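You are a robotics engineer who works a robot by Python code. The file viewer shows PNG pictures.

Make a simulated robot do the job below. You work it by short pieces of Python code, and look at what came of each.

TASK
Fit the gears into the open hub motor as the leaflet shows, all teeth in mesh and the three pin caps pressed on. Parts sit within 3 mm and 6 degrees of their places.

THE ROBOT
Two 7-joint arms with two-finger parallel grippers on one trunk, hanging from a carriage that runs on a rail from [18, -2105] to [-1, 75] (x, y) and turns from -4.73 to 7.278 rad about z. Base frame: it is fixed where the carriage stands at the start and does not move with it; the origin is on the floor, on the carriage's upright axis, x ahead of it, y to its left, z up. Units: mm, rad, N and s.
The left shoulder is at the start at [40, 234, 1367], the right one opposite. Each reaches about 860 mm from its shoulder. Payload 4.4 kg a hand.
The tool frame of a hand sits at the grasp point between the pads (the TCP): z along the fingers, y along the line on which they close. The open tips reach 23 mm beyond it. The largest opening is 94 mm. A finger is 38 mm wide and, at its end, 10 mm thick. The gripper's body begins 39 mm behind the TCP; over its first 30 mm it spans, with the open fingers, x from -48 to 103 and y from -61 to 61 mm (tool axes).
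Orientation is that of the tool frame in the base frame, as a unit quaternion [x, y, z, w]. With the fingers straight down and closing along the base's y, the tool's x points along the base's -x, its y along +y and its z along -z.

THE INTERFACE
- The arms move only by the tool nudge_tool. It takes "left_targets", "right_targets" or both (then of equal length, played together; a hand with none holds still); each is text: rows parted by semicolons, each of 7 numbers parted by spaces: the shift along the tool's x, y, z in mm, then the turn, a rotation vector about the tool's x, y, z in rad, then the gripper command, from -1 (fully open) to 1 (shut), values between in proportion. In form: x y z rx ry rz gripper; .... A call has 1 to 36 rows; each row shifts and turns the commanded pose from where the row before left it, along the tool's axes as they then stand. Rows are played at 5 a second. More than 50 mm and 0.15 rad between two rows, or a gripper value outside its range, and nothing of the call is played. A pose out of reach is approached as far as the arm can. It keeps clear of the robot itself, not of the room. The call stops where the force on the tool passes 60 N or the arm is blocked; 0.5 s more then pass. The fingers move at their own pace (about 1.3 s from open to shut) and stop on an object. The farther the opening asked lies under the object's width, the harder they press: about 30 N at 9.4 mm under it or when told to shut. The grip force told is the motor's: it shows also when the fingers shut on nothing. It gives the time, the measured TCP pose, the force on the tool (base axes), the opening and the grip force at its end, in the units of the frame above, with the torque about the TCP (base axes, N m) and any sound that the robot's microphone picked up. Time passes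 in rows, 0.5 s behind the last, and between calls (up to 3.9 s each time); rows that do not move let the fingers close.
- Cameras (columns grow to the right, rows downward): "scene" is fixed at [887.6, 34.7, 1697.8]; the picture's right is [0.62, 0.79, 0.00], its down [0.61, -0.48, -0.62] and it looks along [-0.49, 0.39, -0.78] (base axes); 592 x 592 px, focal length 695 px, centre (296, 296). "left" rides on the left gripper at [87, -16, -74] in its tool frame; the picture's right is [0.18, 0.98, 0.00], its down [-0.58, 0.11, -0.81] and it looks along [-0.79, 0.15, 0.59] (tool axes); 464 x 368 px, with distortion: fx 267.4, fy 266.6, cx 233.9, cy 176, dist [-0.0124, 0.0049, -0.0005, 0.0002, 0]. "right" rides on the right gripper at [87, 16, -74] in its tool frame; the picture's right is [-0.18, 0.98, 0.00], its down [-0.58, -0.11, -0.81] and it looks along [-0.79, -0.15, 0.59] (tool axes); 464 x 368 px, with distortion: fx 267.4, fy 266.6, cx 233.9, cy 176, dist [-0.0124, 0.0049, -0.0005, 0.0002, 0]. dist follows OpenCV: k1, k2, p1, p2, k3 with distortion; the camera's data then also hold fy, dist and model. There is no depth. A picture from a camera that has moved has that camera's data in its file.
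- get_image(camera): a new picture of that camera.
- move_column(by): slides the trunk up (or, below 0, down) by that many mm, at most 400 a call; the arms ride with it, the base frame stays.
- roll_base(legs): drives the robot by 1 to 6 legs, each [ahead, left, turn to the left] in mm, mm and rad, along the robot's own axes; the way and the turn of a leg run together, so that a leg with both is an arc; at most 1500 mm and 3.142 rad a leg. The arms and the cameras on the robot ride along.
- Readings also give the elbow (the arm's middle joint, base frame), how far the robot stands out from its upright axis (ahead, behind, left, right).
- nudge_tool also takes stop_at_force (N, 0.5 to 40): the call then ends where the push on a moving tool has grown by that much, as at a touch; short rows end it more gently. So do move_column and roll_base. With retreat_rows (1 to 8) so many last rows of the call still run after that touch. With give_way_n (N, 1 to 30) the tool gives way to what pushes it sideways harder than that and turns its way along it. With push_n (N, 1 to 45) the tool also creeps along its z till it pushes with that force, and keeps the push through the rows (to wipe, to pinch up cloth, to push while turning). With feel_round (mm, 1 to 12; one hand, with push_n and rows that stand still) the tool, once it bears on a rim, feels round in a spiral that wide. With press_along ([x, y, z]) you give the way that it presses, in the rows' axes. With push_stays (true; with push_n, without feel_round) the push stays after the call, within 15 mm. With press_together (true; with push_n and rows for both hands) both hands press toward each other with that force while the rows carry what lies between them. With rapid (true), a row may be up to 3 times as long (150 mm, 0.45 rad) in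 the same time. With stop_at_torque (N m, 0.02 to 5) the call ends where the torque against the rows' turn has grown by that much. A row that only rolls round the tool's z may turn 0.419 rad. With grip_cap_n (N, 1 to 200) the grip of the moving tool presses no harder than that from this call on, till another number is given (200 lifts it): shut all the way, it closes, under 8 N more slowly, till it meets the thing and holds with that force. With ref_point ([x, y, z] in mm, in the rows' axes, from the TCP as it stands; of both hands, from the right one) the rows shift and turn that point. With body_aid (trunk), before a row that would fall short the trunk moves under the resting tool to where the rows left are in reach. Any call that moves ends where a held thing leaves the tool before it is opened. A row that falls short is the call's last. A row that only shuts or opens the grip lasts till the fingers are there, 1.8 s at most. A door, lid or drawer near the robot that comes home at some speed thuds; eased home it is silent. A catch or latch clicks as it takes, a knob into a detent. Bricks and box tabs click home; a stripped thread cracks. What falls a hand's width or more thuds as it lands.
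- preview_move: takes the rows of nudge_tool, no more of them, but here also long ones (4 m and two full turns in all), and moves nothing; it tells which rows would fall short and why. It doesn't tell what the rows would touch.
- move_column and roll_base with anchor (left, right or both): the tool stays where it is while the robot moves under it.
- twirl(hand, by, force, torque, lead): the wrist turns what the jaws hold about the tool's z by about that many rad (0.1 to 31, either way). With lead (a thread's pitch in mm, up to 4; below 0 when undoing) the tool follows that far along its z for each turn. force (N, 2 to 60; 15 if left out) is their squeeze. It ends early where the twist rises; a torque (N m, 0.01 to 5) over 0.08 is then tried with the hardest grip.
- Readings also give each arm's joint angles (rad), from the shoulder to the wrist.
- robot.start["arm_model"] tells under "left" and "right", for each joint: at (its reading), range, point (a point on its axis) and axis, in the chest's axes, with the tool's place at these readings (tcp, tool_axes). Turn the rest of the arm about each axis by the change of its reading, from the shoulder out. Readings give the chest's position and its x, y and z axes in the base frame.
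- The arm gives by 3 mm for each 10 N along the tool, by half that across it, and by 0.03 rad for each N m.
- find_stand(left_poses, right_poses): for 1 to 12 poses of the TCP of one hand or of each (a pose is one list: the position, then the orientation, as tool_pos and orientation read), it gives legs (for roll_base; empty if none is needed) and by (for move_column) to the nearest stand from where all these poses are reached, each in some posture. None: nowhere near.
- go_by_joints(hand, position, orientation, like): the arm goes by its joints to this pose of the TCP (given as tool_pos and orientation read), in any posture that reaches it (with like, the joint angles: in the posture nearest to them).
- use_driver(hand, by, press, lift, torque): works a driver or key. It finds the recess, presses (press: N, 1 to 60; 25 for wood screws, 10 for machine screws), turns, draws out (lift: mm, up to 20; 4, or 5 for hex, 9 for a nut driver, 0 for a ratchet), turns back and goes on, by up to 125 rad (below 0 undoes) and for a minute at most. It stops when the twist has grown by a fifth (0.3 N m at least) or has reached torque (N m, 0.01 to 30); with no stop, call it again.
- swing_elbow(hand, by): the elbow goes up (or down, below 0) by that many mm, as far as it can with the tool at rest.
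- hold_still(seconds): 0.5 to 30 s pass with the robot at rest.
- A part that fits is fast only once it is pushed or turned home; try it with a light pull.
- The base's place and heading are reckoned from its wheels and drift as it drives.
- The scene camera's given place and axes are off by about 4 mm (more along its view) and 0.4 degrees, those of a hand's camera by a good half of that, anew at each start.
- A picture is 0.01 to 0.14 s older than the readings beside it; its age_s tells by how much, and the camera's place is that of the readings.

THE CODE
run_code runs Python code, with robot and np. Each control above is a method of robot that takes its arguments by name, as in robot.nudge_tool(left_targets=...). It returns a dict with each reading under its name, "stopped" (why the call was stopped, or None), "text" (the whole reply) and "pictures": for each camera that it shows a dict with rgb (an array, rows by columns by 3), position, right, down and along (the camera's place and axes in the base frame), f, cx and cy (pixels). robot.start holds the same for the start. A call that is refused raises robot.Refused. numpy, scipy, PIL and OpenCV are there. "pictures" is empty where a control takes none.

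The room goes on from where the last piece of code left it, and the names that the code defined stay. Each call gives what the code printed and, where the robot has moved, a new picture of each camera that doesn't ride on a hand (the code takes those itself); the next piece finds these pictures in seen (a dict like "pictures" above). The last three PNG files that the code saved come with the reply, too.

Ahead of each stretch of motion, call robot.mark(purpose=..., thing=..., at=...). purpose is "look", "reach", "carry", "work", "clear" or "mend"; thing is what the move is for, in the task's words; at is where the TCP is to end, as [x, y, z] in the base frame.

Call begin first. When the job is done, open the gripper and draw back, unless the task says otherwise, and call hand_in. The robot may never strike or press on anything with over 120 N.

Request:
begin()

```text
The code runs in /workdir/runs/start0.
time_s: 0.0
left_tool_pos: [365.2, 504.9, 1183.2]
left_orientation: [0.0, 1.0, 0.0, 0.0]
left_wrist_force: [-0.7, -0.7, 0.2]
left_wrist_torque: [-0.01, 0.01, -0.01]
left_finger_gap: 93.9
left_finger_force: 0.2
left_joint angles: [-0.115, 1.306, 0.258, 2.032, 1.391, -1.808, 0.389]
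left_elbow: [61.6, 597.8, 1274.5]
right_tool_pos: [538.5, 31.9, 1142.2]
right_orientation: [0.0, 1.0, 0.0, -0.001]
right_wrist_force: [-0.1, -0.3, -0.6]
right_wrist_torque: [0.0, -0.02, -0.02]
right_finger_gap: 94.1
right_finger_force: 0.0
right_joint angles: [1.012, 0.028, -0.923, 1.436, 0.859, -2.011, 1.052]
right_elbow: [368.4, -222.3, 1182.0]
trunk travel left (down, up): [-504.0, 266.0]
robot x, y, heading: [-2.4, -0.4, 0.001]
stands out: [592.0, 94.0, 673.0, 306.0]
chest position: [-0.1, -0.1, 1366.3]
chest axes: [[1.0, 0.0, 0.0], [0.0, 1.0, 0.0], [0.0, 0.0, 1.0]]
at 0 s; pictures: scene
```

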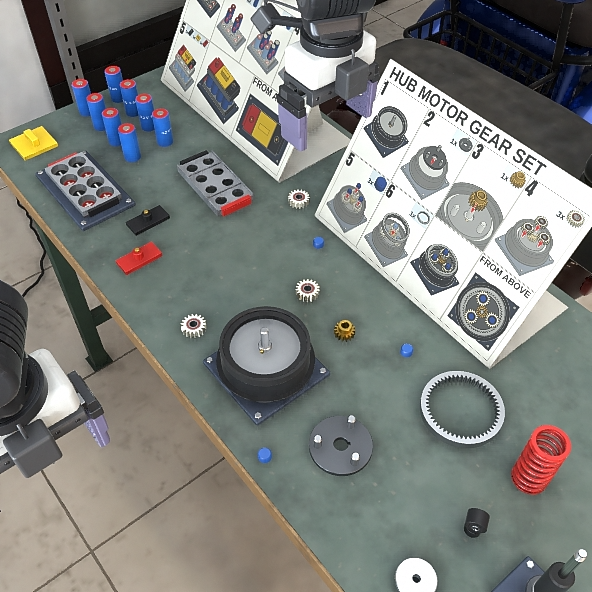

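```python
from PIL import Image
import cv2, json
print(robot.start.keys())
print(robot.start['text'])
print(robot.start['arm_model'])
sc=robot.get_image(camera='scene')
print(sc.keys())
p=sc['pictures']['scene']
print({k:v for k,v in p.items() if k!='rgb'})
def crop(rgb,box,s,name):
    im=Image.fromarray(rgb).crop(box); im=im.resize((im.width*s,im.height*s),Image.LANCZOS); im.save(name)
crop(p['rgb'],(305,50,592,375),4,'leaf.png')
for c in ['left','right']:
    q=robot.get_image(camera=c)['pictures'][c]
    print({k:v for k,v in q.items() if k!='rgb'})
    crop(q['rgb'],(0,0,464,368),2,c+'.png')
```

```text
dict_keys(['stopped', 'text', 'time_s', 'left_tool_pos', 'left_orientation', 'left_wrist_force', 'left_wrist_torque', 'left_finger_gap', 'left_finger_force', 'left_joint angles', 'left_elbow', 'right_tool_pos', 'right_orientation', 'right_wrist_force', 'right_wrist_torque', 'right_finger_gap', 'right_finger_force', 'right_joint angles', 'right_elbow', 'trunk travel left (down, up)', 'robot x, y, heading', 'stands out', 'chest position', 'chest axes', 'pictures', 'arm_model'])
time_s: 0.0
left_tool_pos: [365.2, 504.9, 1183.2]
left_orientation: [0.0, 1.0, 0.0, 0.0]
left_wrist_force: [-0.7, -0.7, 0.2]
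left_wrist_torque: [-0.01, 0.01, -0.01]
left_finger_gap: 93.9
left_finger_force: 0.2
left_joint angles: [-0.115, 1.306, 0.258, 2.032, 1.391, -1.808, 0.389]
left_elbow: [61.6, 597.8, 1274.5]
right_tool_pos: [538.5, 31.9, 1142.2]
right_orientation: [0.0, 1.0, 0.0, -0.001]
right_wrist_force: [-0.1, -0.3, -0.6]
right_wrist_torque: [0.0, -0.02, -0.02]
right_finger_gap: 94.1
right_finger_force: 0.0
right_joint angles: [1.012, 0.028, -0.923, 1.436, 0.859, -2.011, 1.052]
right_elbow: [368.4, -222.3, 1182.0]
trunk travel left (down, up): [-504.0, 266.0]
robot x, y, heading: [-2.4, -0.4, 0.001]
stands out: [592.0, 94.0, 673.0, 306.0]
chest position: [-0.1, -0.1, 1366.3]
chest axes: [[1.0, 0.0, 0.0], [0.0, 1.0, 0.0], [0.0, 0.0, 1.0]]
{'left': {'at': [-0.11449, 1.30568, 0.25779, 2.03139, 1.39138, -1.80903, 0.38991], 'range': [[-1.15192, 2.96706], [-0.40143, 2.56563], [-2.56563, 2.56563], [0.03491, 2.51327], [-2.86234, 2.86234], [-2.00713, 2.00713], [-3.00197, 3.00197]], 'point': [[40.0, 161.4, 0.0], [40.0, 234.4, 0.0], [36.6, 342.8, -29.2], [59.7, 597.9, -93.3], [166.3, 587.4, -74.1], [365.2, 505.7, -22.0], [365.2, 505.7, -77.0]], 'axis': [[0.0, -1.0, 0.0], [0.9935, 0.0, -0.1142], [0.0299, -0.9651, 0.2603], [0.1468, -0.2534, -0.9562], [-0.899, 0.3691, -0.2358], [-0.3798, -0.9251, 0.0001], [0.0002, 0.0001, 1.0]], 'slides': [False, False, False, False, False, False, False], 'tcp': [365.2, 505.7, -184.0], 'tool_axes': [[-1.0, -0.0003, 0.0002], [-0.0003, 1.0, -0.0001], [-0.0002, -0.0001, -1.0]]}, 'right': {'at': [1.01247, 0.02793, -0.92258, 1.43728, 0.85818, -2.0101, 1.05208], 'range': [[-1.15192, 2.96706], [-0.40143, 2.56563], [-2.56563, 2.56563], [0.03491, 2.51327], [-2.86234, 2.86234], [-2.00713, 2.00713], [-3.00197, 3.00197]], 'point': [[40.0, -161.4, 0.0], [40.0, -234.3, 0.0], [135.3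, -237.5, -59.5], [368.1, -219.9, -182.7], [439.7, -142.2, -156.9], [539.0, 31.8, -62.7], [539.0, 31.8, -117.7]], 'axis': [[0.0, -1.0, 0.0], [-0.5298, 0.0, -0.8481], [0.8478, -0.0279, -0.5296], [0.408, -0.6035, 0.685], [0.4486, 0.786, 0.4253], [0.8684, -0.4958, 0.0004], [0.0003, -0.0001, -1.0]], 'slides': [False, False, False, False, False, False, False], 'tcp': [539.0, 31.8, -224.7], 'tool_axes': [[-1.0, 0.0001, -0.0003], [0.0001, 1.0, -0.0001], [0.0003, -0.0001, -1.0]]}}
dict_keys(['stopped', 'text', 'taken', 'pictures'])
{'position': array([ 887.6,   34.7, 1697.8]), 'right': array([0.6178, 0.7863, 0.    ]), 'down': array([ 0.6145, -0.4827, -0.624 ]), 'along': array([-0.4907,  0.3855, -0.7814]), 'f': 695.4, 'cx': 296.0, 'cy': 296.0, 'age_s': 0.042}
{'position': array([ 278.2,  490.7, 1257.1]), 'right': array([-1.848e-01,  9.827e-01, -6.000e-04]), 'down': array([0.5821, 0.11  , 0.8056]), 'along': array([ 0.7918,  0.1486, -0.5924]), 'f': 267.4, 'cx': 233.9, 'cy': 176.0, 'fy': 266.6, 'dist': array([-0.0124,  0.0049, -0.0005,  0.0002,  0.    ]), 'model': 'radial', 'age_s': 0.034}
{'position': array([ 451.9,   47.6, 1215.8]), 'right': array([1.845e-01, 9.828e-01, 7.000e-04]), 'down': array([ 0.5802, -0.1095,  0.8071]), 'along': array([ 0.7933, -0.1485, -0.5904]), 'f': 267.4, 'cx': 233.9, 'cy': 176.0, 'fy': 266.6, 'dist': array([-0.0124,  0.0049, -0.0005,  0.0002,  0.    ]), 'model': 'radial', 'age_s': 0.037}
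at 0 s; pictures: leaf.png, left.png, right.png
```

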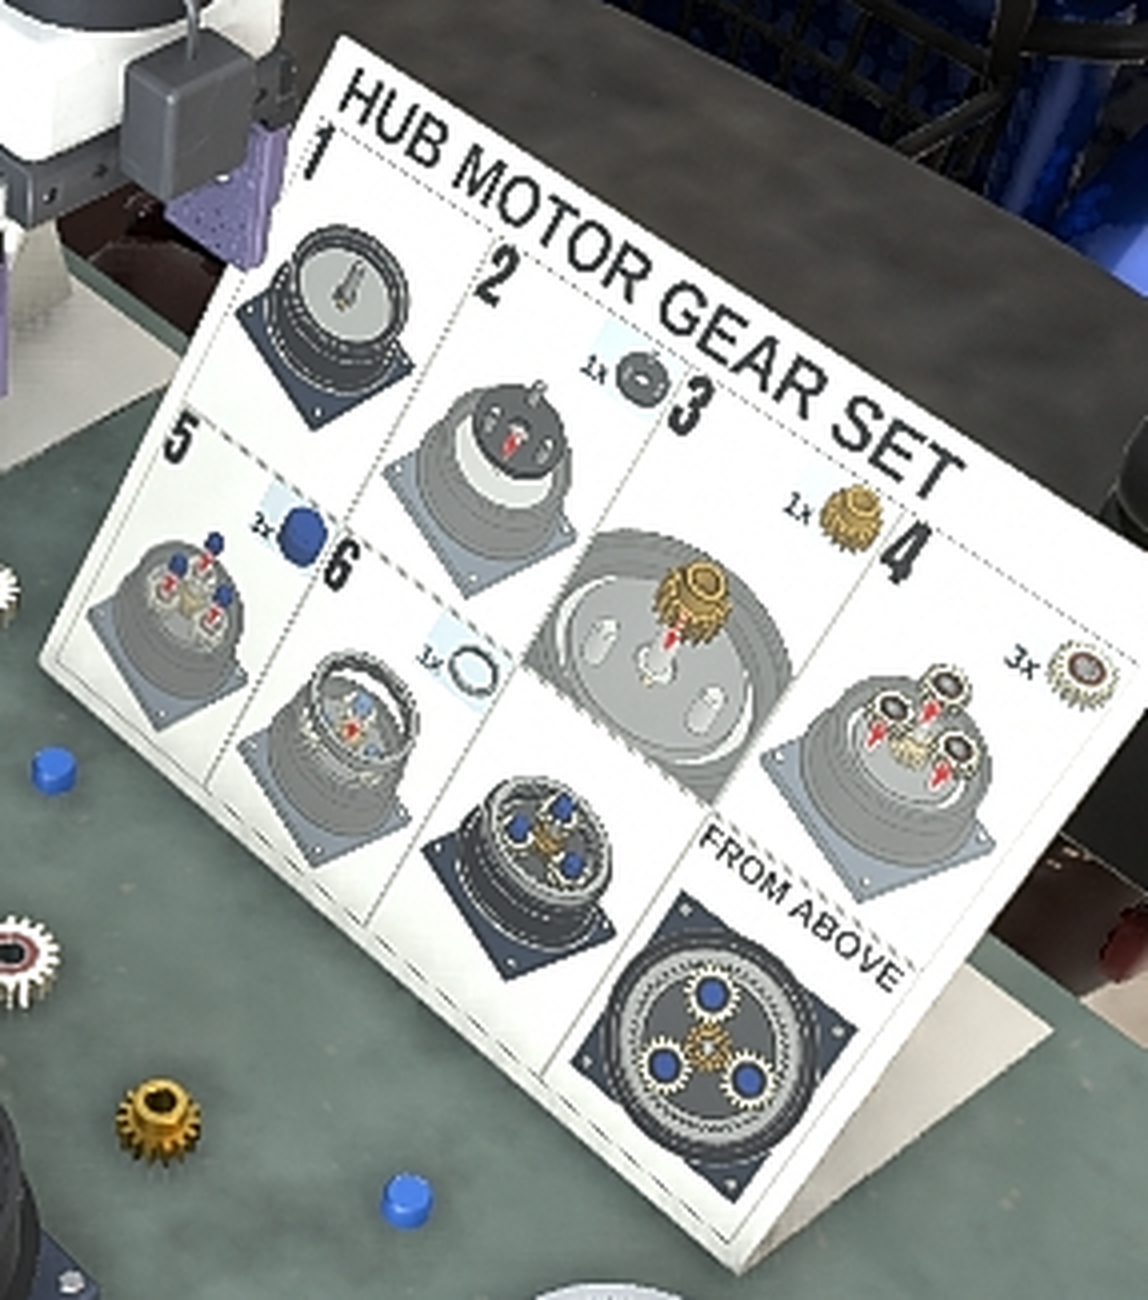

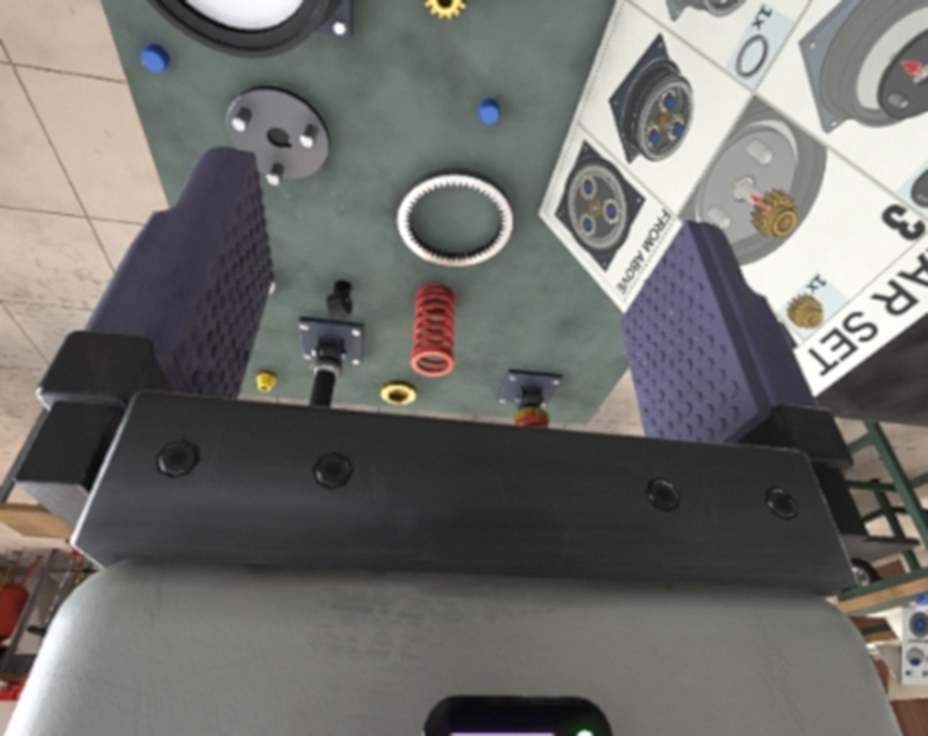

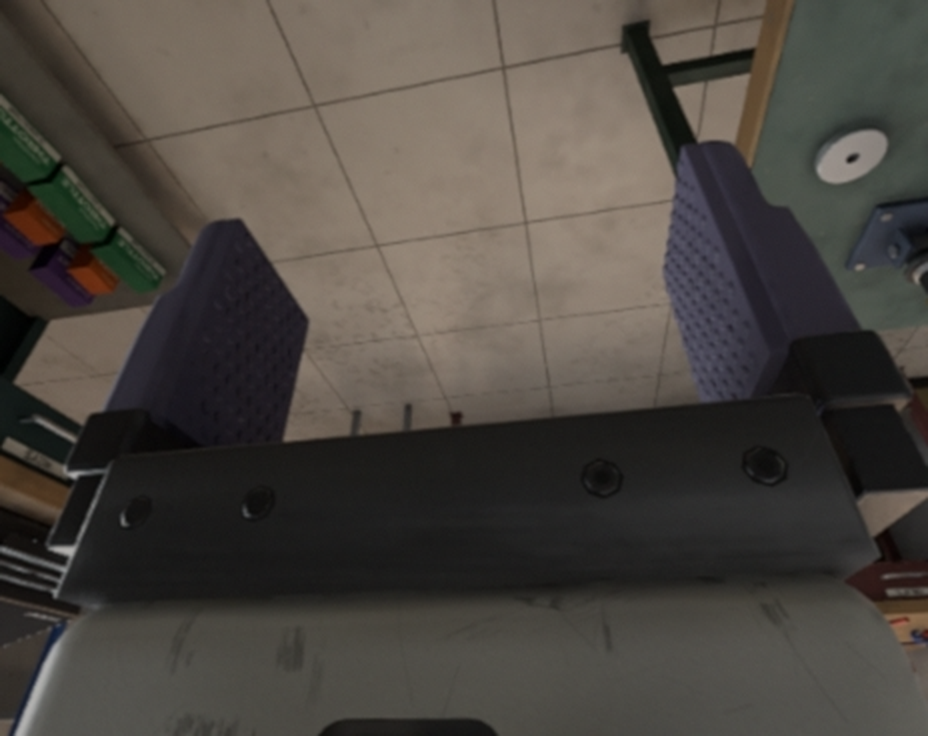

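```python
from scipy.spatial.transform import Rotation as Rot
S0=robot.get_image(camera='scene')['pictures']['scene']
L0=robot.get_image(camera='left')['pictures']['left']
R0=robot.get_image(camera='right')['pictures']['right']
def Kof(p): return np.array([[p['f'],0,p['cx']],[0,p.get('fy',p['f']),p['cy']],[0,0,1.]])
def Rof(p):
    M=np.array([p['right'],p['down'],p['along']],float); u,s,v=np.linalg.svd(M); return u@v
def ray(p,uv):
    uv=np.array(uv,float).reshape(-1,1,2)
    n=cv2.undistortPoints(uv,Kof(p),np.array(p.get('dist',np.zeros(5)),float)).reshape(-1,2)
    d=np.c_[n,np.ones(len(n))]@Rof(p)
    return d/np.linalg.norm(d,axis=1,keepdims=True)
def proj(p,X):
    X=np.array(X,float).reshape(-1,3)
    c=(X-p['position'])@Rof(p).T
    uv,_=cv2.projectPoints(c,np.zeros(3),np.zeros(3),Kof(p),np.array(p.get('dist',np.zeros(5)),float))
    return uv.reshape(-1,2)
def onz(p,uv,z):
    d=ray(p,uv); t=(z-p['position'][2])/d[:,2]
    return (p['position']+d*t[:,None]).squeeze()
def tri(*obs):
    A=np.zeros((3,3));b=np.zeros(3);L=[]
    for p,uv in obs:
        d=ray(p,uv)[0];M=np.eye(3)-np.outer(d,d);A+=M;b+=M@p['position'];L.append((M,p['position']))
    X=np.linalg.solve(A,b)
    return X,[round(float(np.linalg.norm(M@(X-o))),2) for M,o in L]
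from PIL import ImageDraw
def zoom(p,box,s,name,pts=None,grid=10,gain=1.0,lines=None):
    rgb=p['rgb'] if isinstance(p,dict) else p
    if gain!=1.0: rgb=(255*(rgb/255.)**(1/gain)).astype(np.uint8)
    im=Image.fromarray(rgb).crop(box); im=im.resize((im.width*s,im.height*s),Image.BICUBIC)
    d=ImageDraw.Draw(im)
    f=lambda u,v:((u-box[0]+.5)*s,(v-box[1]+.5)*s)
    if grid:
        for u in range((box[0]//grid+1)*grid,box[2],grid):
            x,_=f(u,0); d.line([x,0,x,6],fill=(255,255,0)); d.text((x-8,7),str(u),fill=(255,255,0))
        for v in range((box[1]//grid+1)*grid,box[3],grid):
            _,y=f(0,v); d.line([0,y,6,y],fill=(255,255,0)); d.text((8,y-5),str(v),fill=(255,255,0))
    if pts is not None:
        for u,v in np.array(pts).reshape(-1,2):
            x,y=f(u,v); d.ellipse([x-1.5,y-1.5,x+1.5,y+1.5],fill=(255,0,0))
    if lines is not None:
        cols=[(255,0,0),(0,255,0),(0,255,255),(255,0,255),(255,160,0)]
        for i,l in enumerate(lines):
            d.line([f(u,v) for u,v in l],fill=cols[i%5],width=1)
    im.save(name); return im
np.set_printoptions(precision=2,suppress=True)
zoom(S0,(170,265,370,435),6,'a.png')
zoom(S0,(240,330,520,490),4,'b.png')
zoom(L0,(50,0,290,150),5,'c.png')
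```

```text
at 0 s; pictures: a.png, b.png, c.png
```

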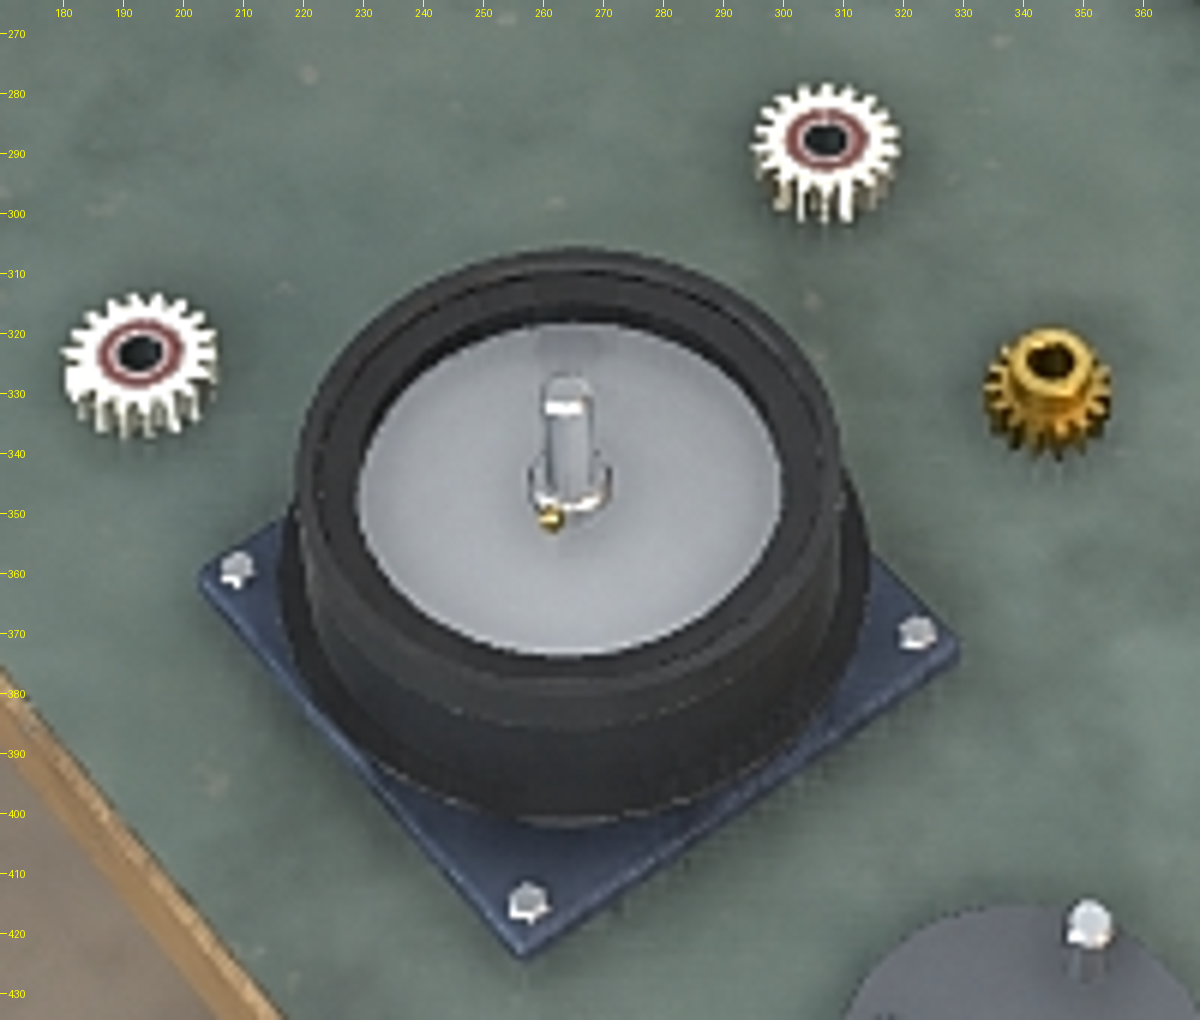

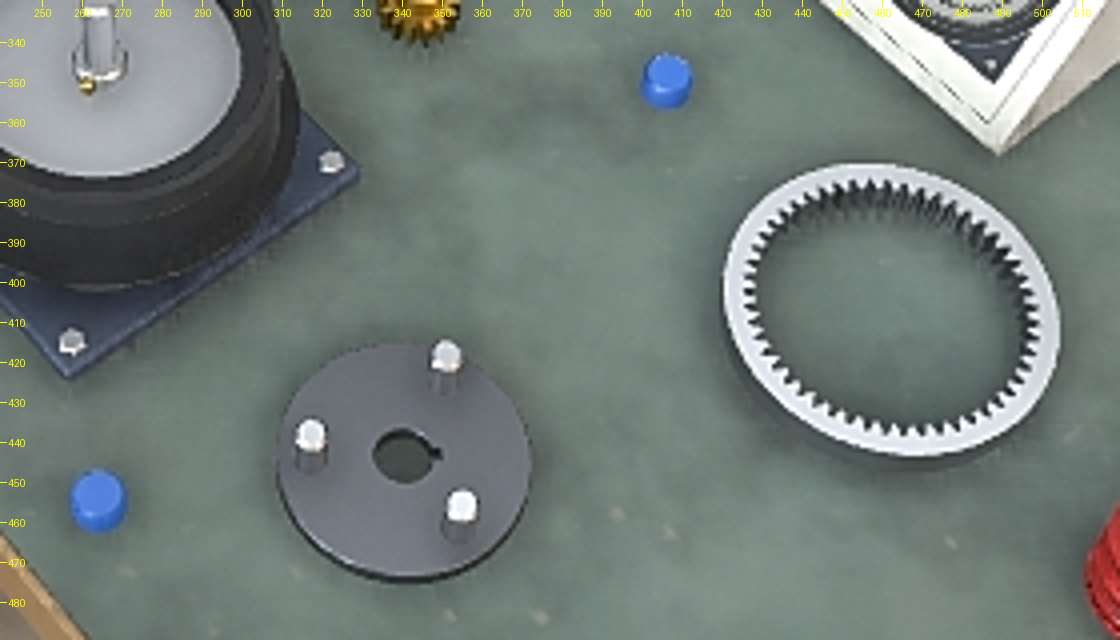

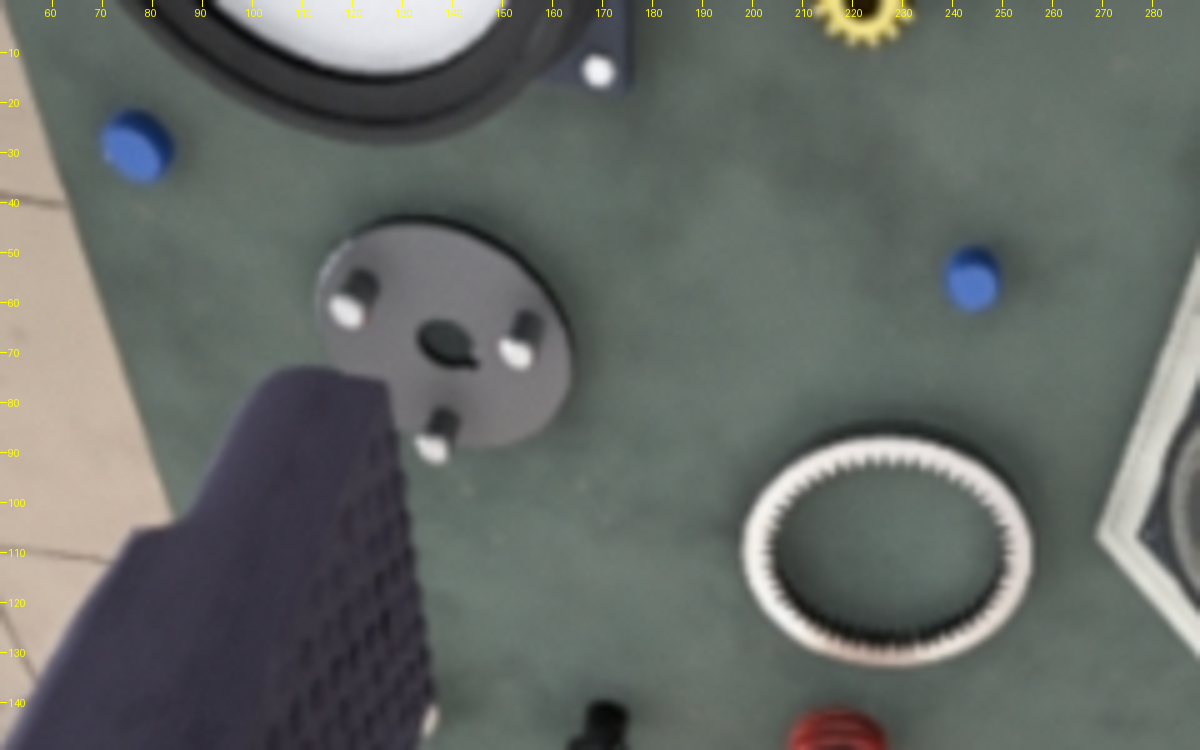

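```python
pairs={'cap1top':((263.8,452.3),(76.7,30)),'cap2top':((406.5,347.8),(244,57)),'bolt':((322.3,369.6),(169.2,13.8)),
'pinA':((317,437.8),(119,62)),'pinB':((351,418),(152.8,70.3)),'pinC':((355,455.5),(136.2,89.3)),'hole':((340.2,443.2),(138.2,68.2)),
'ring':((462.2,406.8),(227.2,109.5)),'leafcorner':((489,368),(269,106.5)),'platecorner':((329.3,372),(175.5,18))}
for k,(a,b) in pairs.items(): print(k,*tri((S0,a),(L0,b)))
print(tri((S0,(415.5,578.5)),(R0,(426.2,79))))
# rectified leaflet
src=np.float32([[390.3,58.5],[315,216],[489,368]])
zoom(S0,(420,150,520,260),10,'a.png',grid=0)
zoom(L0,(260,0,464,200),6,'b.png',grid=0)
Image.open('b.png').rotate(180).save('b.png')
zoom(S0,(355,90,485,210),9,'c.png',grid=0)
```

```text
cap1top [524.82 272.01 810.02] [7.07, 7.07]
cap2top [518.8  548.38 813.5 ] [6.5, 6.5]
bolt [471.13 420.69 813.66] [6.82, 6.82]
pinA [558.98 337.85 827.83] [6.46, 6.46]
pinB [564.31 394.56 828.35] [6.1, 6.1]
pinC [610.66 361.58 827.94] [6.15, 6.15]
hole [577.89 364.41 809.07] [6.11, 6.11]
ring [641.75 540.51 810.09] [5.03, 5.03]
leafcorner [619.37 624.31 807.46] [5.95, 5.95]
platecorner [478.09 429.25 807.6 ] [7.14, 7.14]
(array([771.89, 313.25, 819.94]), [3.32, 3.32])
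at 0 s; pictures: a.png, b.png, c.png
```

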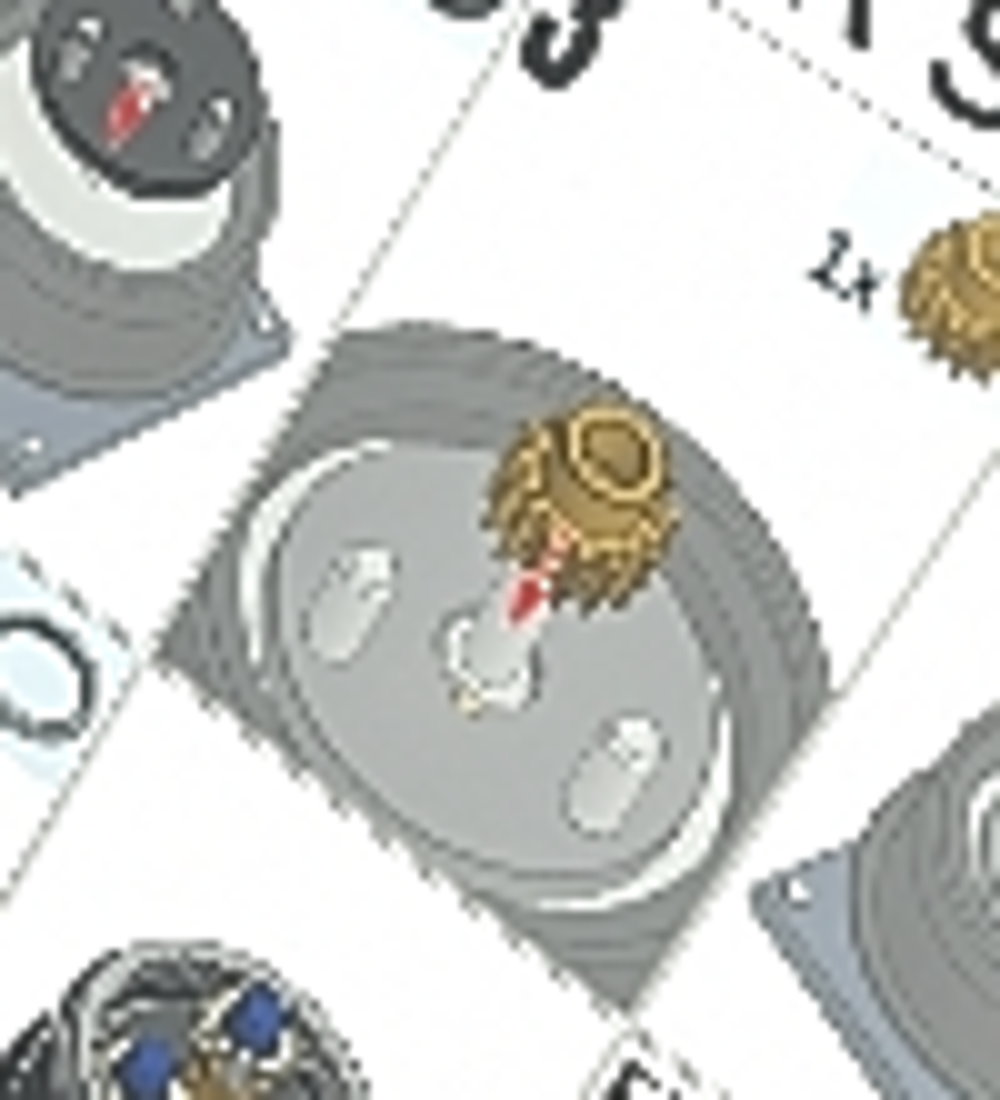

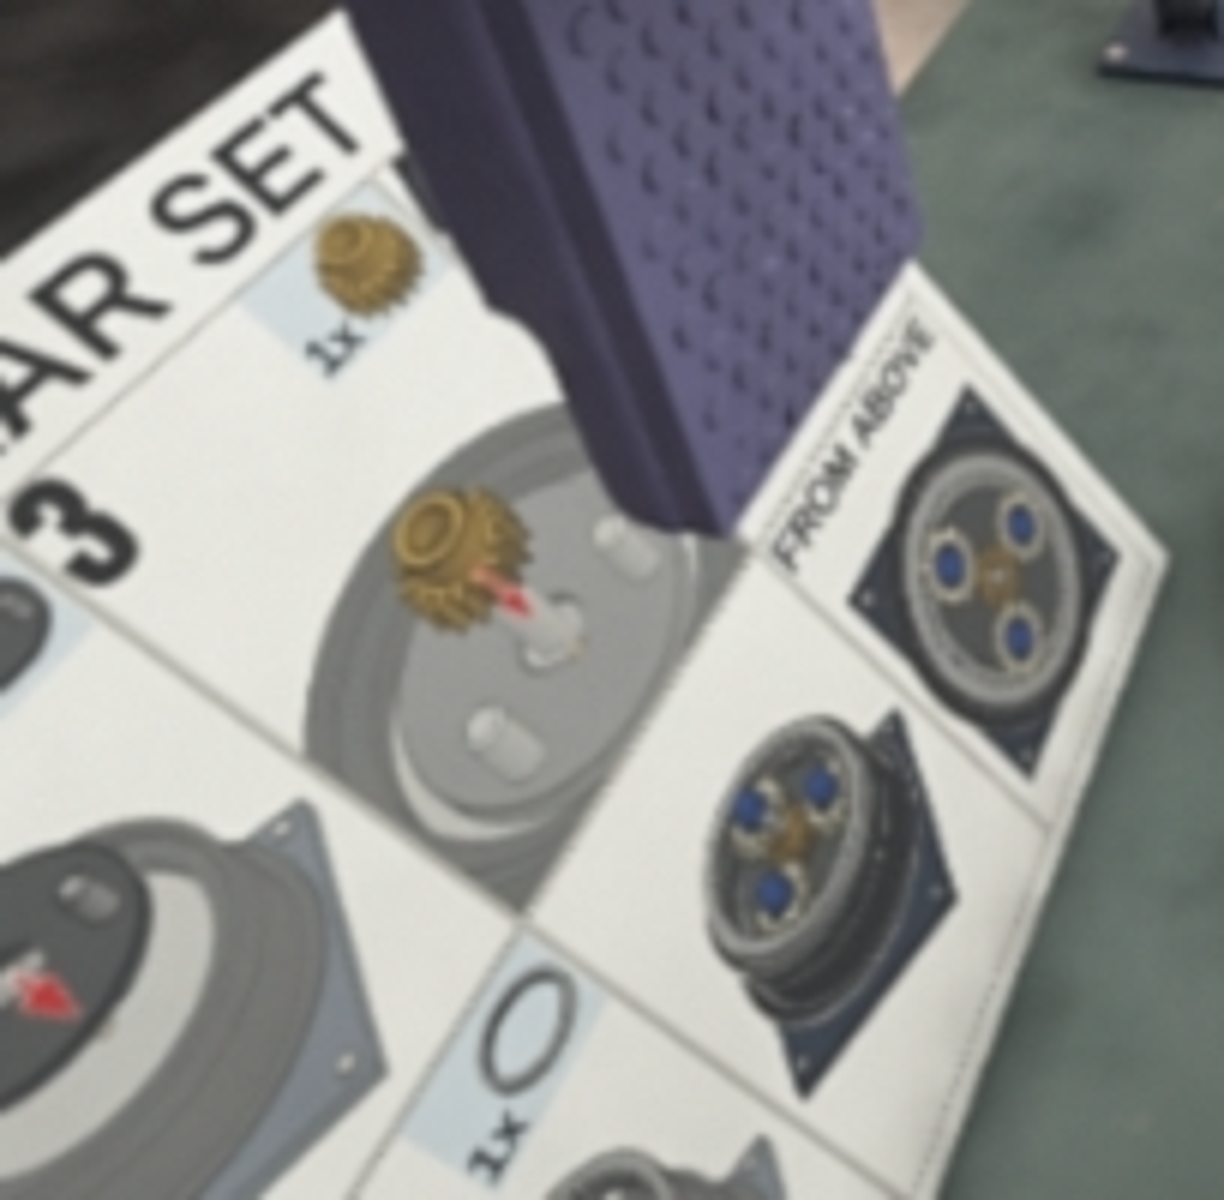

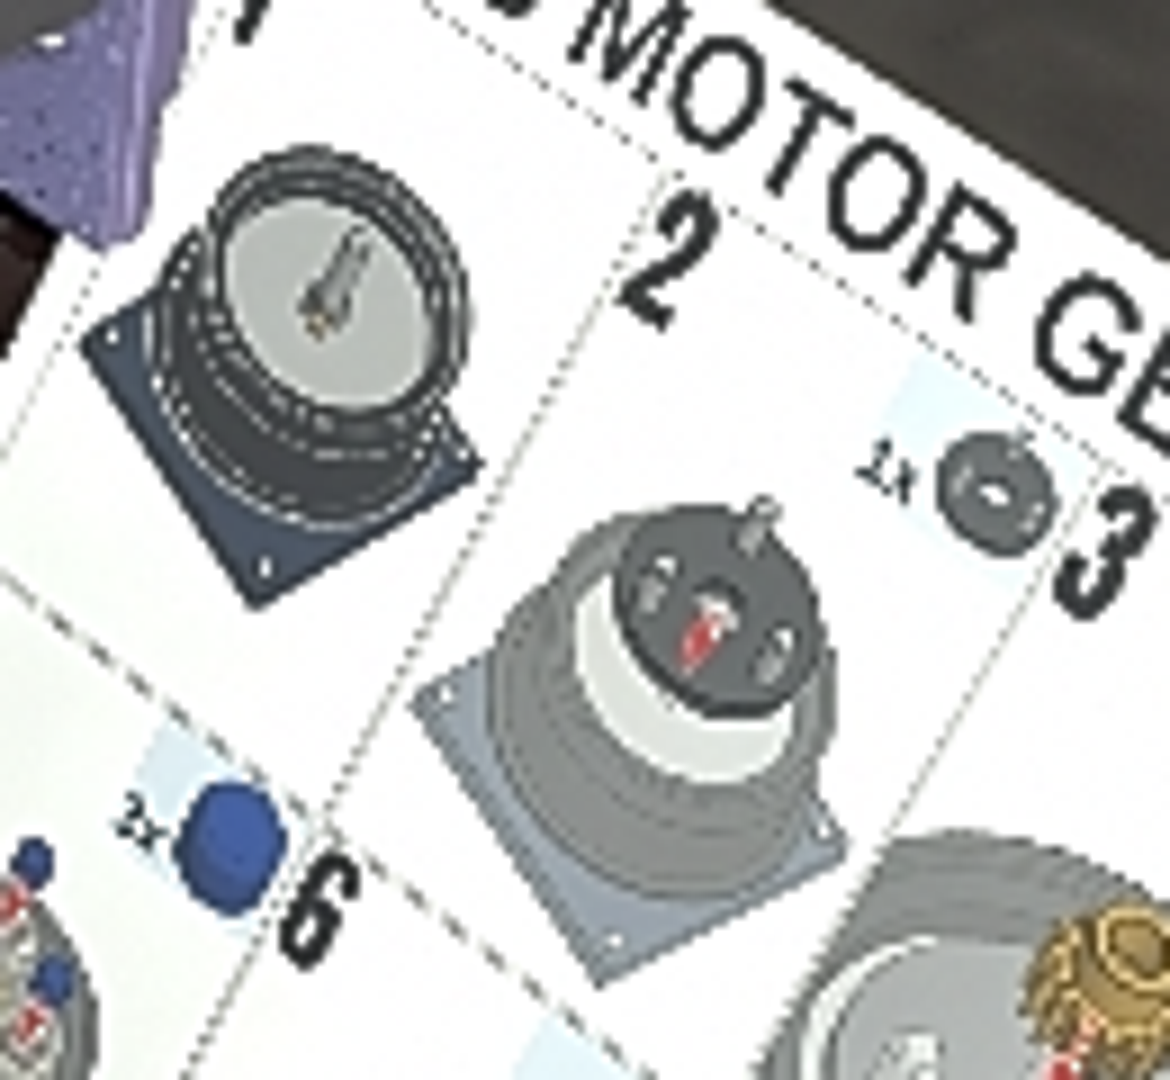

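```python
ZT=803
P={'planet1':((192.7,323.3),ZT+12),'planet2':((307,287.6),ZT+12),'planet3':((298.5,197),ZT+12),'sun':((344.3,324.3),ZT+22),
'cap1':((263.8,452.3),ZT+9),'cap2':((406.5,347.8),ZT+9),'cap3':((318.5,241),ZT+9),'carrier':((340.2,443.2),ZT+5),'ring':((462.2,406.8),ZT+12),
'b1':((208.8,358.8),ZT+10),'b2':((257.4,414.5),ZT+10),'b3':((322.3,369.6),ZT+10),'leafL':((315,216),ZT),'leafR':((489,368),ZT),'spring':((530,480),ZT),'key':((349.8,443),ZT+5)}
for k,(uv,z) in P.items(): print(k,onz(S0,uv,z))
c=(onz(S0,P['b1'][0],ZT+10)+onz(S0,P['b3'][0],ZT+10))/2
print('hub',c)
for z in range(800,900,10): print(z,proj(S0,[c[0],c[1],z]))
def w(a,b,z): return np.linalg.norm(onz(S0,a,z)-onz(S0,b,z))
print('carrier d',w((308.6,444),(372.2,444),ZT+5),'ring od',w((420.3,402),(504.2,412),ZT+12),'ring id',w((428,402),(495.5,411),ZT+12),'hub od',w((218.5,343),(309.5,343),ZT+50),'inner',w((229,346),(299.7,346),ZT+45))
print('planet',w((294.7,288),(319.5,288),ZT+12),'sun',w((333.3,330),(354.8,330),ZT+12),'cap',w((257.2,453),(271,453),ZT+9))
zoom(S0,(250,320,280,360),24,'a.png',grid=5)
zoom(S0,(328,312,360,346),26,'b.png',grid=5,gain=1.5)
zoom(S0,(280,180,335,255),12,'c.png',grid=5)
```

```text
planet1 [276.   308.28 815.  ]
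planet2 [330.53 495.31 815.  ]
planet3 [153.47 617.3  815.  ]
sun [430.25 489.58 825.  ]
cap1 [521.25 265.94 812.  ]
cap2 [516.6  542.39 812.  ]
cap3 [259.24 578.16 812.  ]
carrier [574.59 359.36 808.  ]
ring [641.92 532.34 815.  ]
b1 [346.16 291.67 813.  ]
b2 [468.73 293.44 813.  ]
b3 [467.59 414.91 813.  ]
leafL [201.02 617.93 803.  ]
leafR [617.25 620.4  803.  ]
spring [773.95 528.54 803.  ]
key [582.66 370.14 808.  ]
hub [406.87 353.29 813.  ]
800 [[265.52 368.84]]
810 [[265.29 365.25]]
820 [[265.06 361.62]]
830 [[264.83 357.93]]
840 [[264.59 354.18]]
850 [[264.35 350.38]]
860 [[264.11 346.51]]
870 [[263.86 342.59]]
880 [[263.61 338.61]]
890 [[263.35 334.56]]
carrier d 89.01529792855966 ring od 119.58162390921495 ring id 96.25778071124392 hub od 134.22994399295257 inner 104.56179147242985
planet 40.663689566137656 sun 33.61646764832361 cap 19.05937896284418
at 0 s; pictures: a.png, b.png, c.png
```

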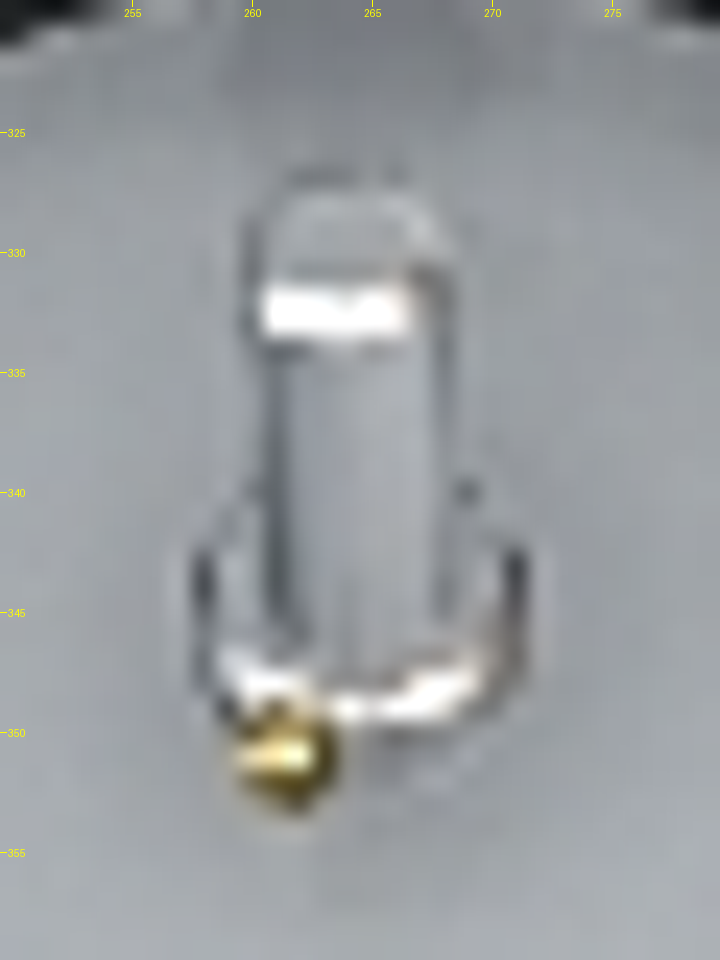

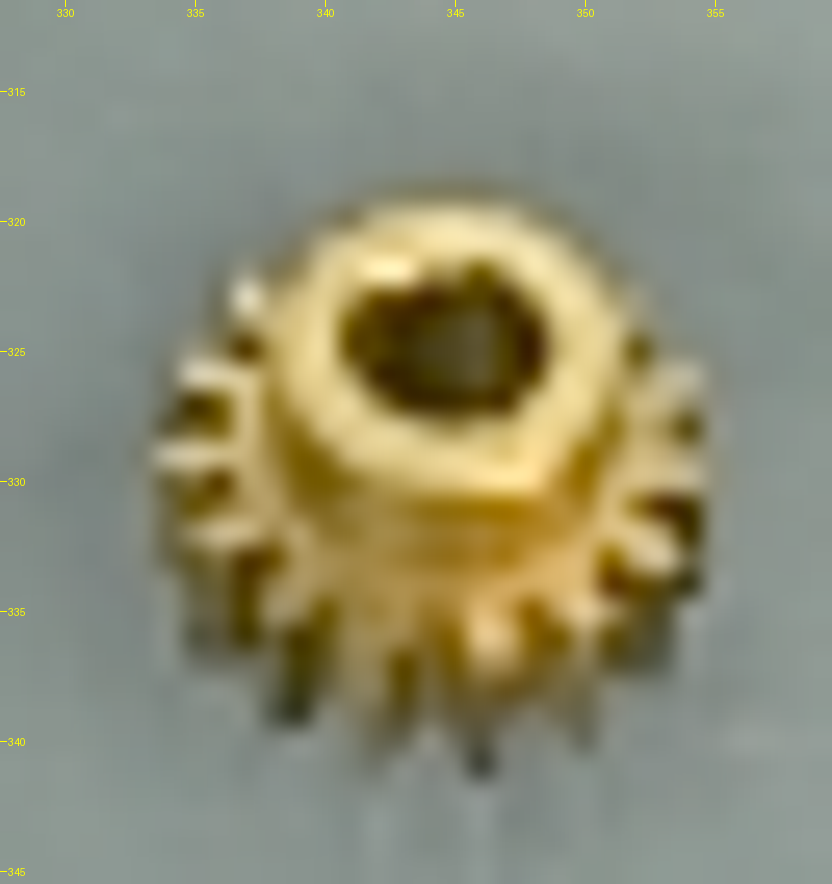

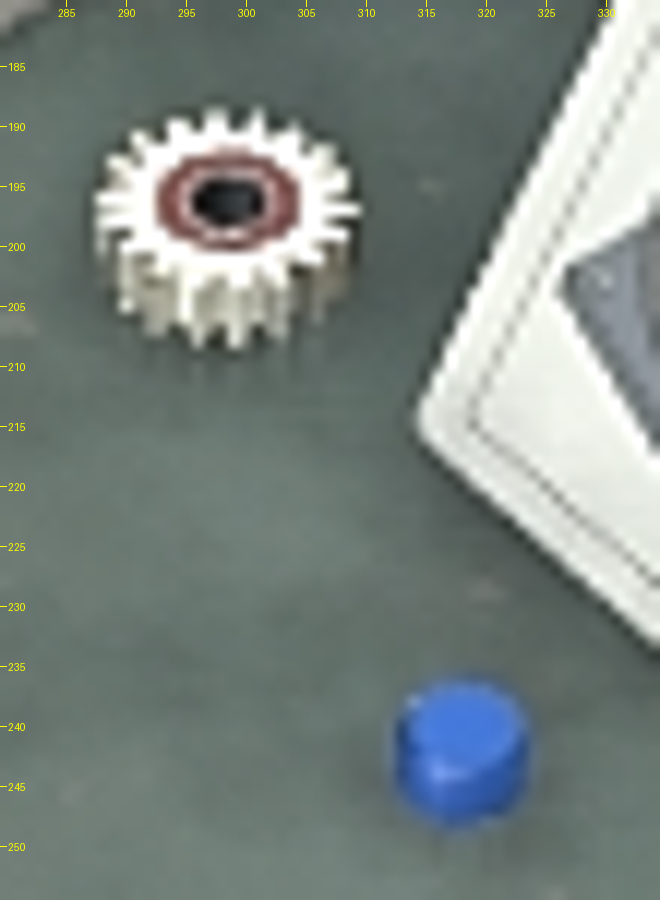

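```python
def onx(p,uv,x):
    d=ray(p,uv)[0]; return p['position']+d*(x-p['position'][0])/d[0]
print('leaf top-left',onx(S0,(390.3,58.5),201))
o=onz(S0,(279,182),ZT);print('other leaflet bottom right',o,onz(S0,(161,79),ZT))
print('edge',onz(S0,(0,165),ZT),onz(S0,(340,590),ZT))
print('key',onz(S0,(261.5,350.7),862)-onz(S0,(264.3,345),862))
def Rpsi(psi):
    a=np.radians(psi); x=np.array([np.cos(a),np.sin(a),0]); z=np.array([0,0,-1.]); return np.c_[x,np.cross(z,x),z]
def pose(p,psi): return list(map(float,p))+list(map(float,Rot.from_matrix(Rpsi(psi)).as_quat()))
poses=[pose([560,362,835],174.6),pose([415,367,890],61),pose([430,490,835],60),pose([407,353,900],215),pose([276,308,828],180),pose([153,617,828],270),pose([259,578,828],270),pose([588,532,830],272),pose([352,353,895],272)]
print(robot.find_stand(left_poses=poses))
```

```text
leaf top-left [ 201.    766.1  1065.17]
other leaflet bottom right [ 88.45 621.59 803.  ] [-336.13  619.59  803.  ]
edge [-284.23  225.74  803.  ] [723.39 232.61 803.  ]
key [ 5.53 -9.14  0.  ]
{'stopped': None, 'text': 'legs: [[-0.6, 72.3, 0.0]]\nby: -200.0', 'legs': [[-0.6, 72.3, 0.0]], 'by': -200.0, 'pictures': {}}
at 0 s; pictures: scene
```

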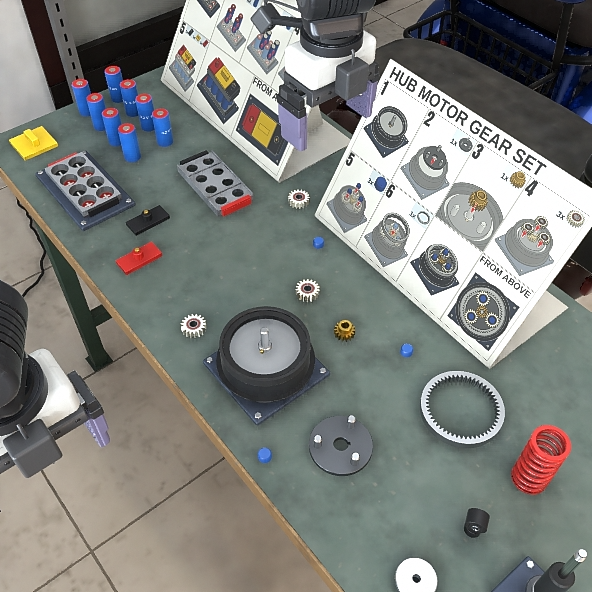

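```python
for p_ in poses: print(np.array(p_[:3]),robot.find_stand(left_poses=[p_])['text'].replace('\n',' '))
AM=robot.start['arm_model']['left']
pt=np.array(AM['point']);ax=np.array(AM['axis']);q0=np.array(AM['at']);rng=np.array(AM['range'])
def fk(q):
    R=np.eye(3);t=np.zeros(3);J=[]
    for i in range(7):
        J.append(R@pt[i]+t)
        Ri=Rot.from_rotvec(ax[i]/np.linalg.norm(ax[i])*(q[i]-q0[i])).as_matrix()
        t=R@(pt[i]-Ri@pt[i])+t;R=R@Ri
    return R@np.array(AM['tcp'])+t,R@np.array(AM['tool_axes']).T,np.array(J)
for e in [0.035,0.3,0.5,0.8,1.2,2.0,2.5]:
    q=q0.copy();q[3]=e;J=fk(q)[2];print(e,np.linalg.norm(J[5]-J[1]))
for dz in [-150,-180,-200]:
    print(dz,[int(np.linalg.norm(np.array(p_[:3])+[0,0,162]-[40,234.4,1366.3+dz])) for p_ in poses])
```

```text
[560. 362. 835.] legs: [] by: -200.0
[415. 367. 890.] legs: [] by: 0.0
[430. 490. 835.] legs: [] by: -100.0
[407. 353. 900.] legs: [] by: 0.0
[276. 308. 828.] legs: [] by: 0.0
[153. 617. 828.] legs: [] by: 0.0
[259. 578. 828.] legs: [] by: 0.0
[588. 532. 830.] legs: [[-0.6, 68.5, 0.0], [0.0, 0.0, -0.262]] by: -300.0
[352. 353. 895.] legs: [] by: 0.0
0.035 700.9662027686682
0.3 701.4977144421155
0.5 693.788003562194
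0.8 669.3356031170388
1.2 613.6341641823986
2.0 432.7650337960628
2.5 283.8707518688293
-150 [578, 430, 515, 415, 335, 458, 466, 662, 369]
-180 [567, 419, 503, 405, 315, 444, 452, 653, 357]
-200 [561, 413, 496, 399, 303, 436, 443, 647, 351]
at 0 s; pictures: scene
```

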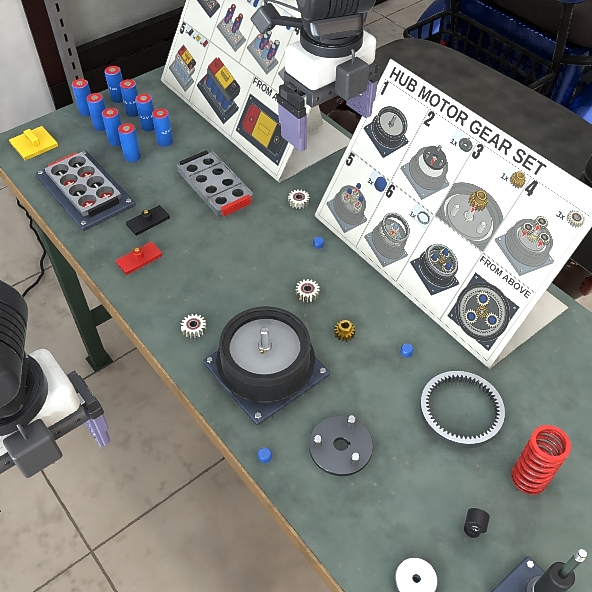

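```python
VIEWS={}
last=robot.start
def st(r,show=True):
    global last; last=r
    R=Rot.from_quat(r['left_orientation']).as_matrix()
    psi=np.degrees(np.arctan2(R[1,0],R[0,0]))%360
    if show: print('t',r['time_s'],'pos',np.array(r['left_tool_pos']),'psi %.2f'%psi,'tilt',np.degrees(R[:2,2]),'F',np.array(r['left_wrist_force']),'T',np.array(r['left_wrist_torque']),'gap',r['left_finger_gap'],'grip',r['left_finger_force'],'\n   q',np.array(r['left_joint angles']),'elbow',np.array(r['left_elbow']),'chest',r['chest position'][2],'stopped',r['stopped'])
    known=('time_s','left_','right_','trunk travel','robot x','stands out','chest')
    extra=[l for l in r['text'].split('\n') if not l.startswith(known)]
    if show and extra: print('   >>',extra)
    return r
def snap(name,s=2):
    p=robot.get_image(camera='left')['pictures']['left']
    p['tp']=np.array(last['left_tool_pos'],float);p['tR']=Rot.from_quat(last['left_orientation']).as_matrix();p['gap']=last['left_finger_gap']
    VIEWS[name]=p
    zoom(p,(0,0,464,260),s,name+'.png',grid=20)
    return p
L0['tp']=np.array(last['left_tool_pos']);L0['tR']=Rot.from_quat(last['left_orientation']).as_matrix();L0['gap']=94;VIEWS['L0']=L0
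robot.mark(purpose='reach',thing='planet carrier',at=[365,505,1013])
st(robot.move_column(by=-170))
L1=snap('L1',3)
print({k:v for k,v in L1.items() if k!='rgb'})
```

```text
t 2.7 pos [ 365.6  505.3 1014.4] psi 180.00 tilt [0. 0.] F [ 1.3  0.  -0.3] T [ 0.02  0.   -0.03] gap 93.9 grip 0.0 
   q [-0.11  1.31  0.26  2.03  1.4  -1.81  0.39] elbow [  57.9  598.7 1103.3] chest 1197.1 stopped None
{'position': array([ 278. ,  491.1, 1088.7]), 'right': array([-0.19,  0.98,  0.  ]), 'down': array([0.58, 0.11, 0.81]), 'along': array([ 0.79,  0.15, -0.59]), 'f': 267.4, 'cx': 233.9, 'cy': 176.0, 'fy': 266.6, 'dist': array([-0.01,  0.  , -0.  ,  0.  ,  0.  ]), 'model': 'radial', 'age_s': 0.024, 'tp': array([ 365.6,  505.3, 1014.4]), 'tR': array([[-1.,  0.,  0.],
       [ 0.,  1.,  0.],
       [ 0.,  0., -1.]]), 'gap': 93.9}
at 3 s; pictures: scene, L1.png
```

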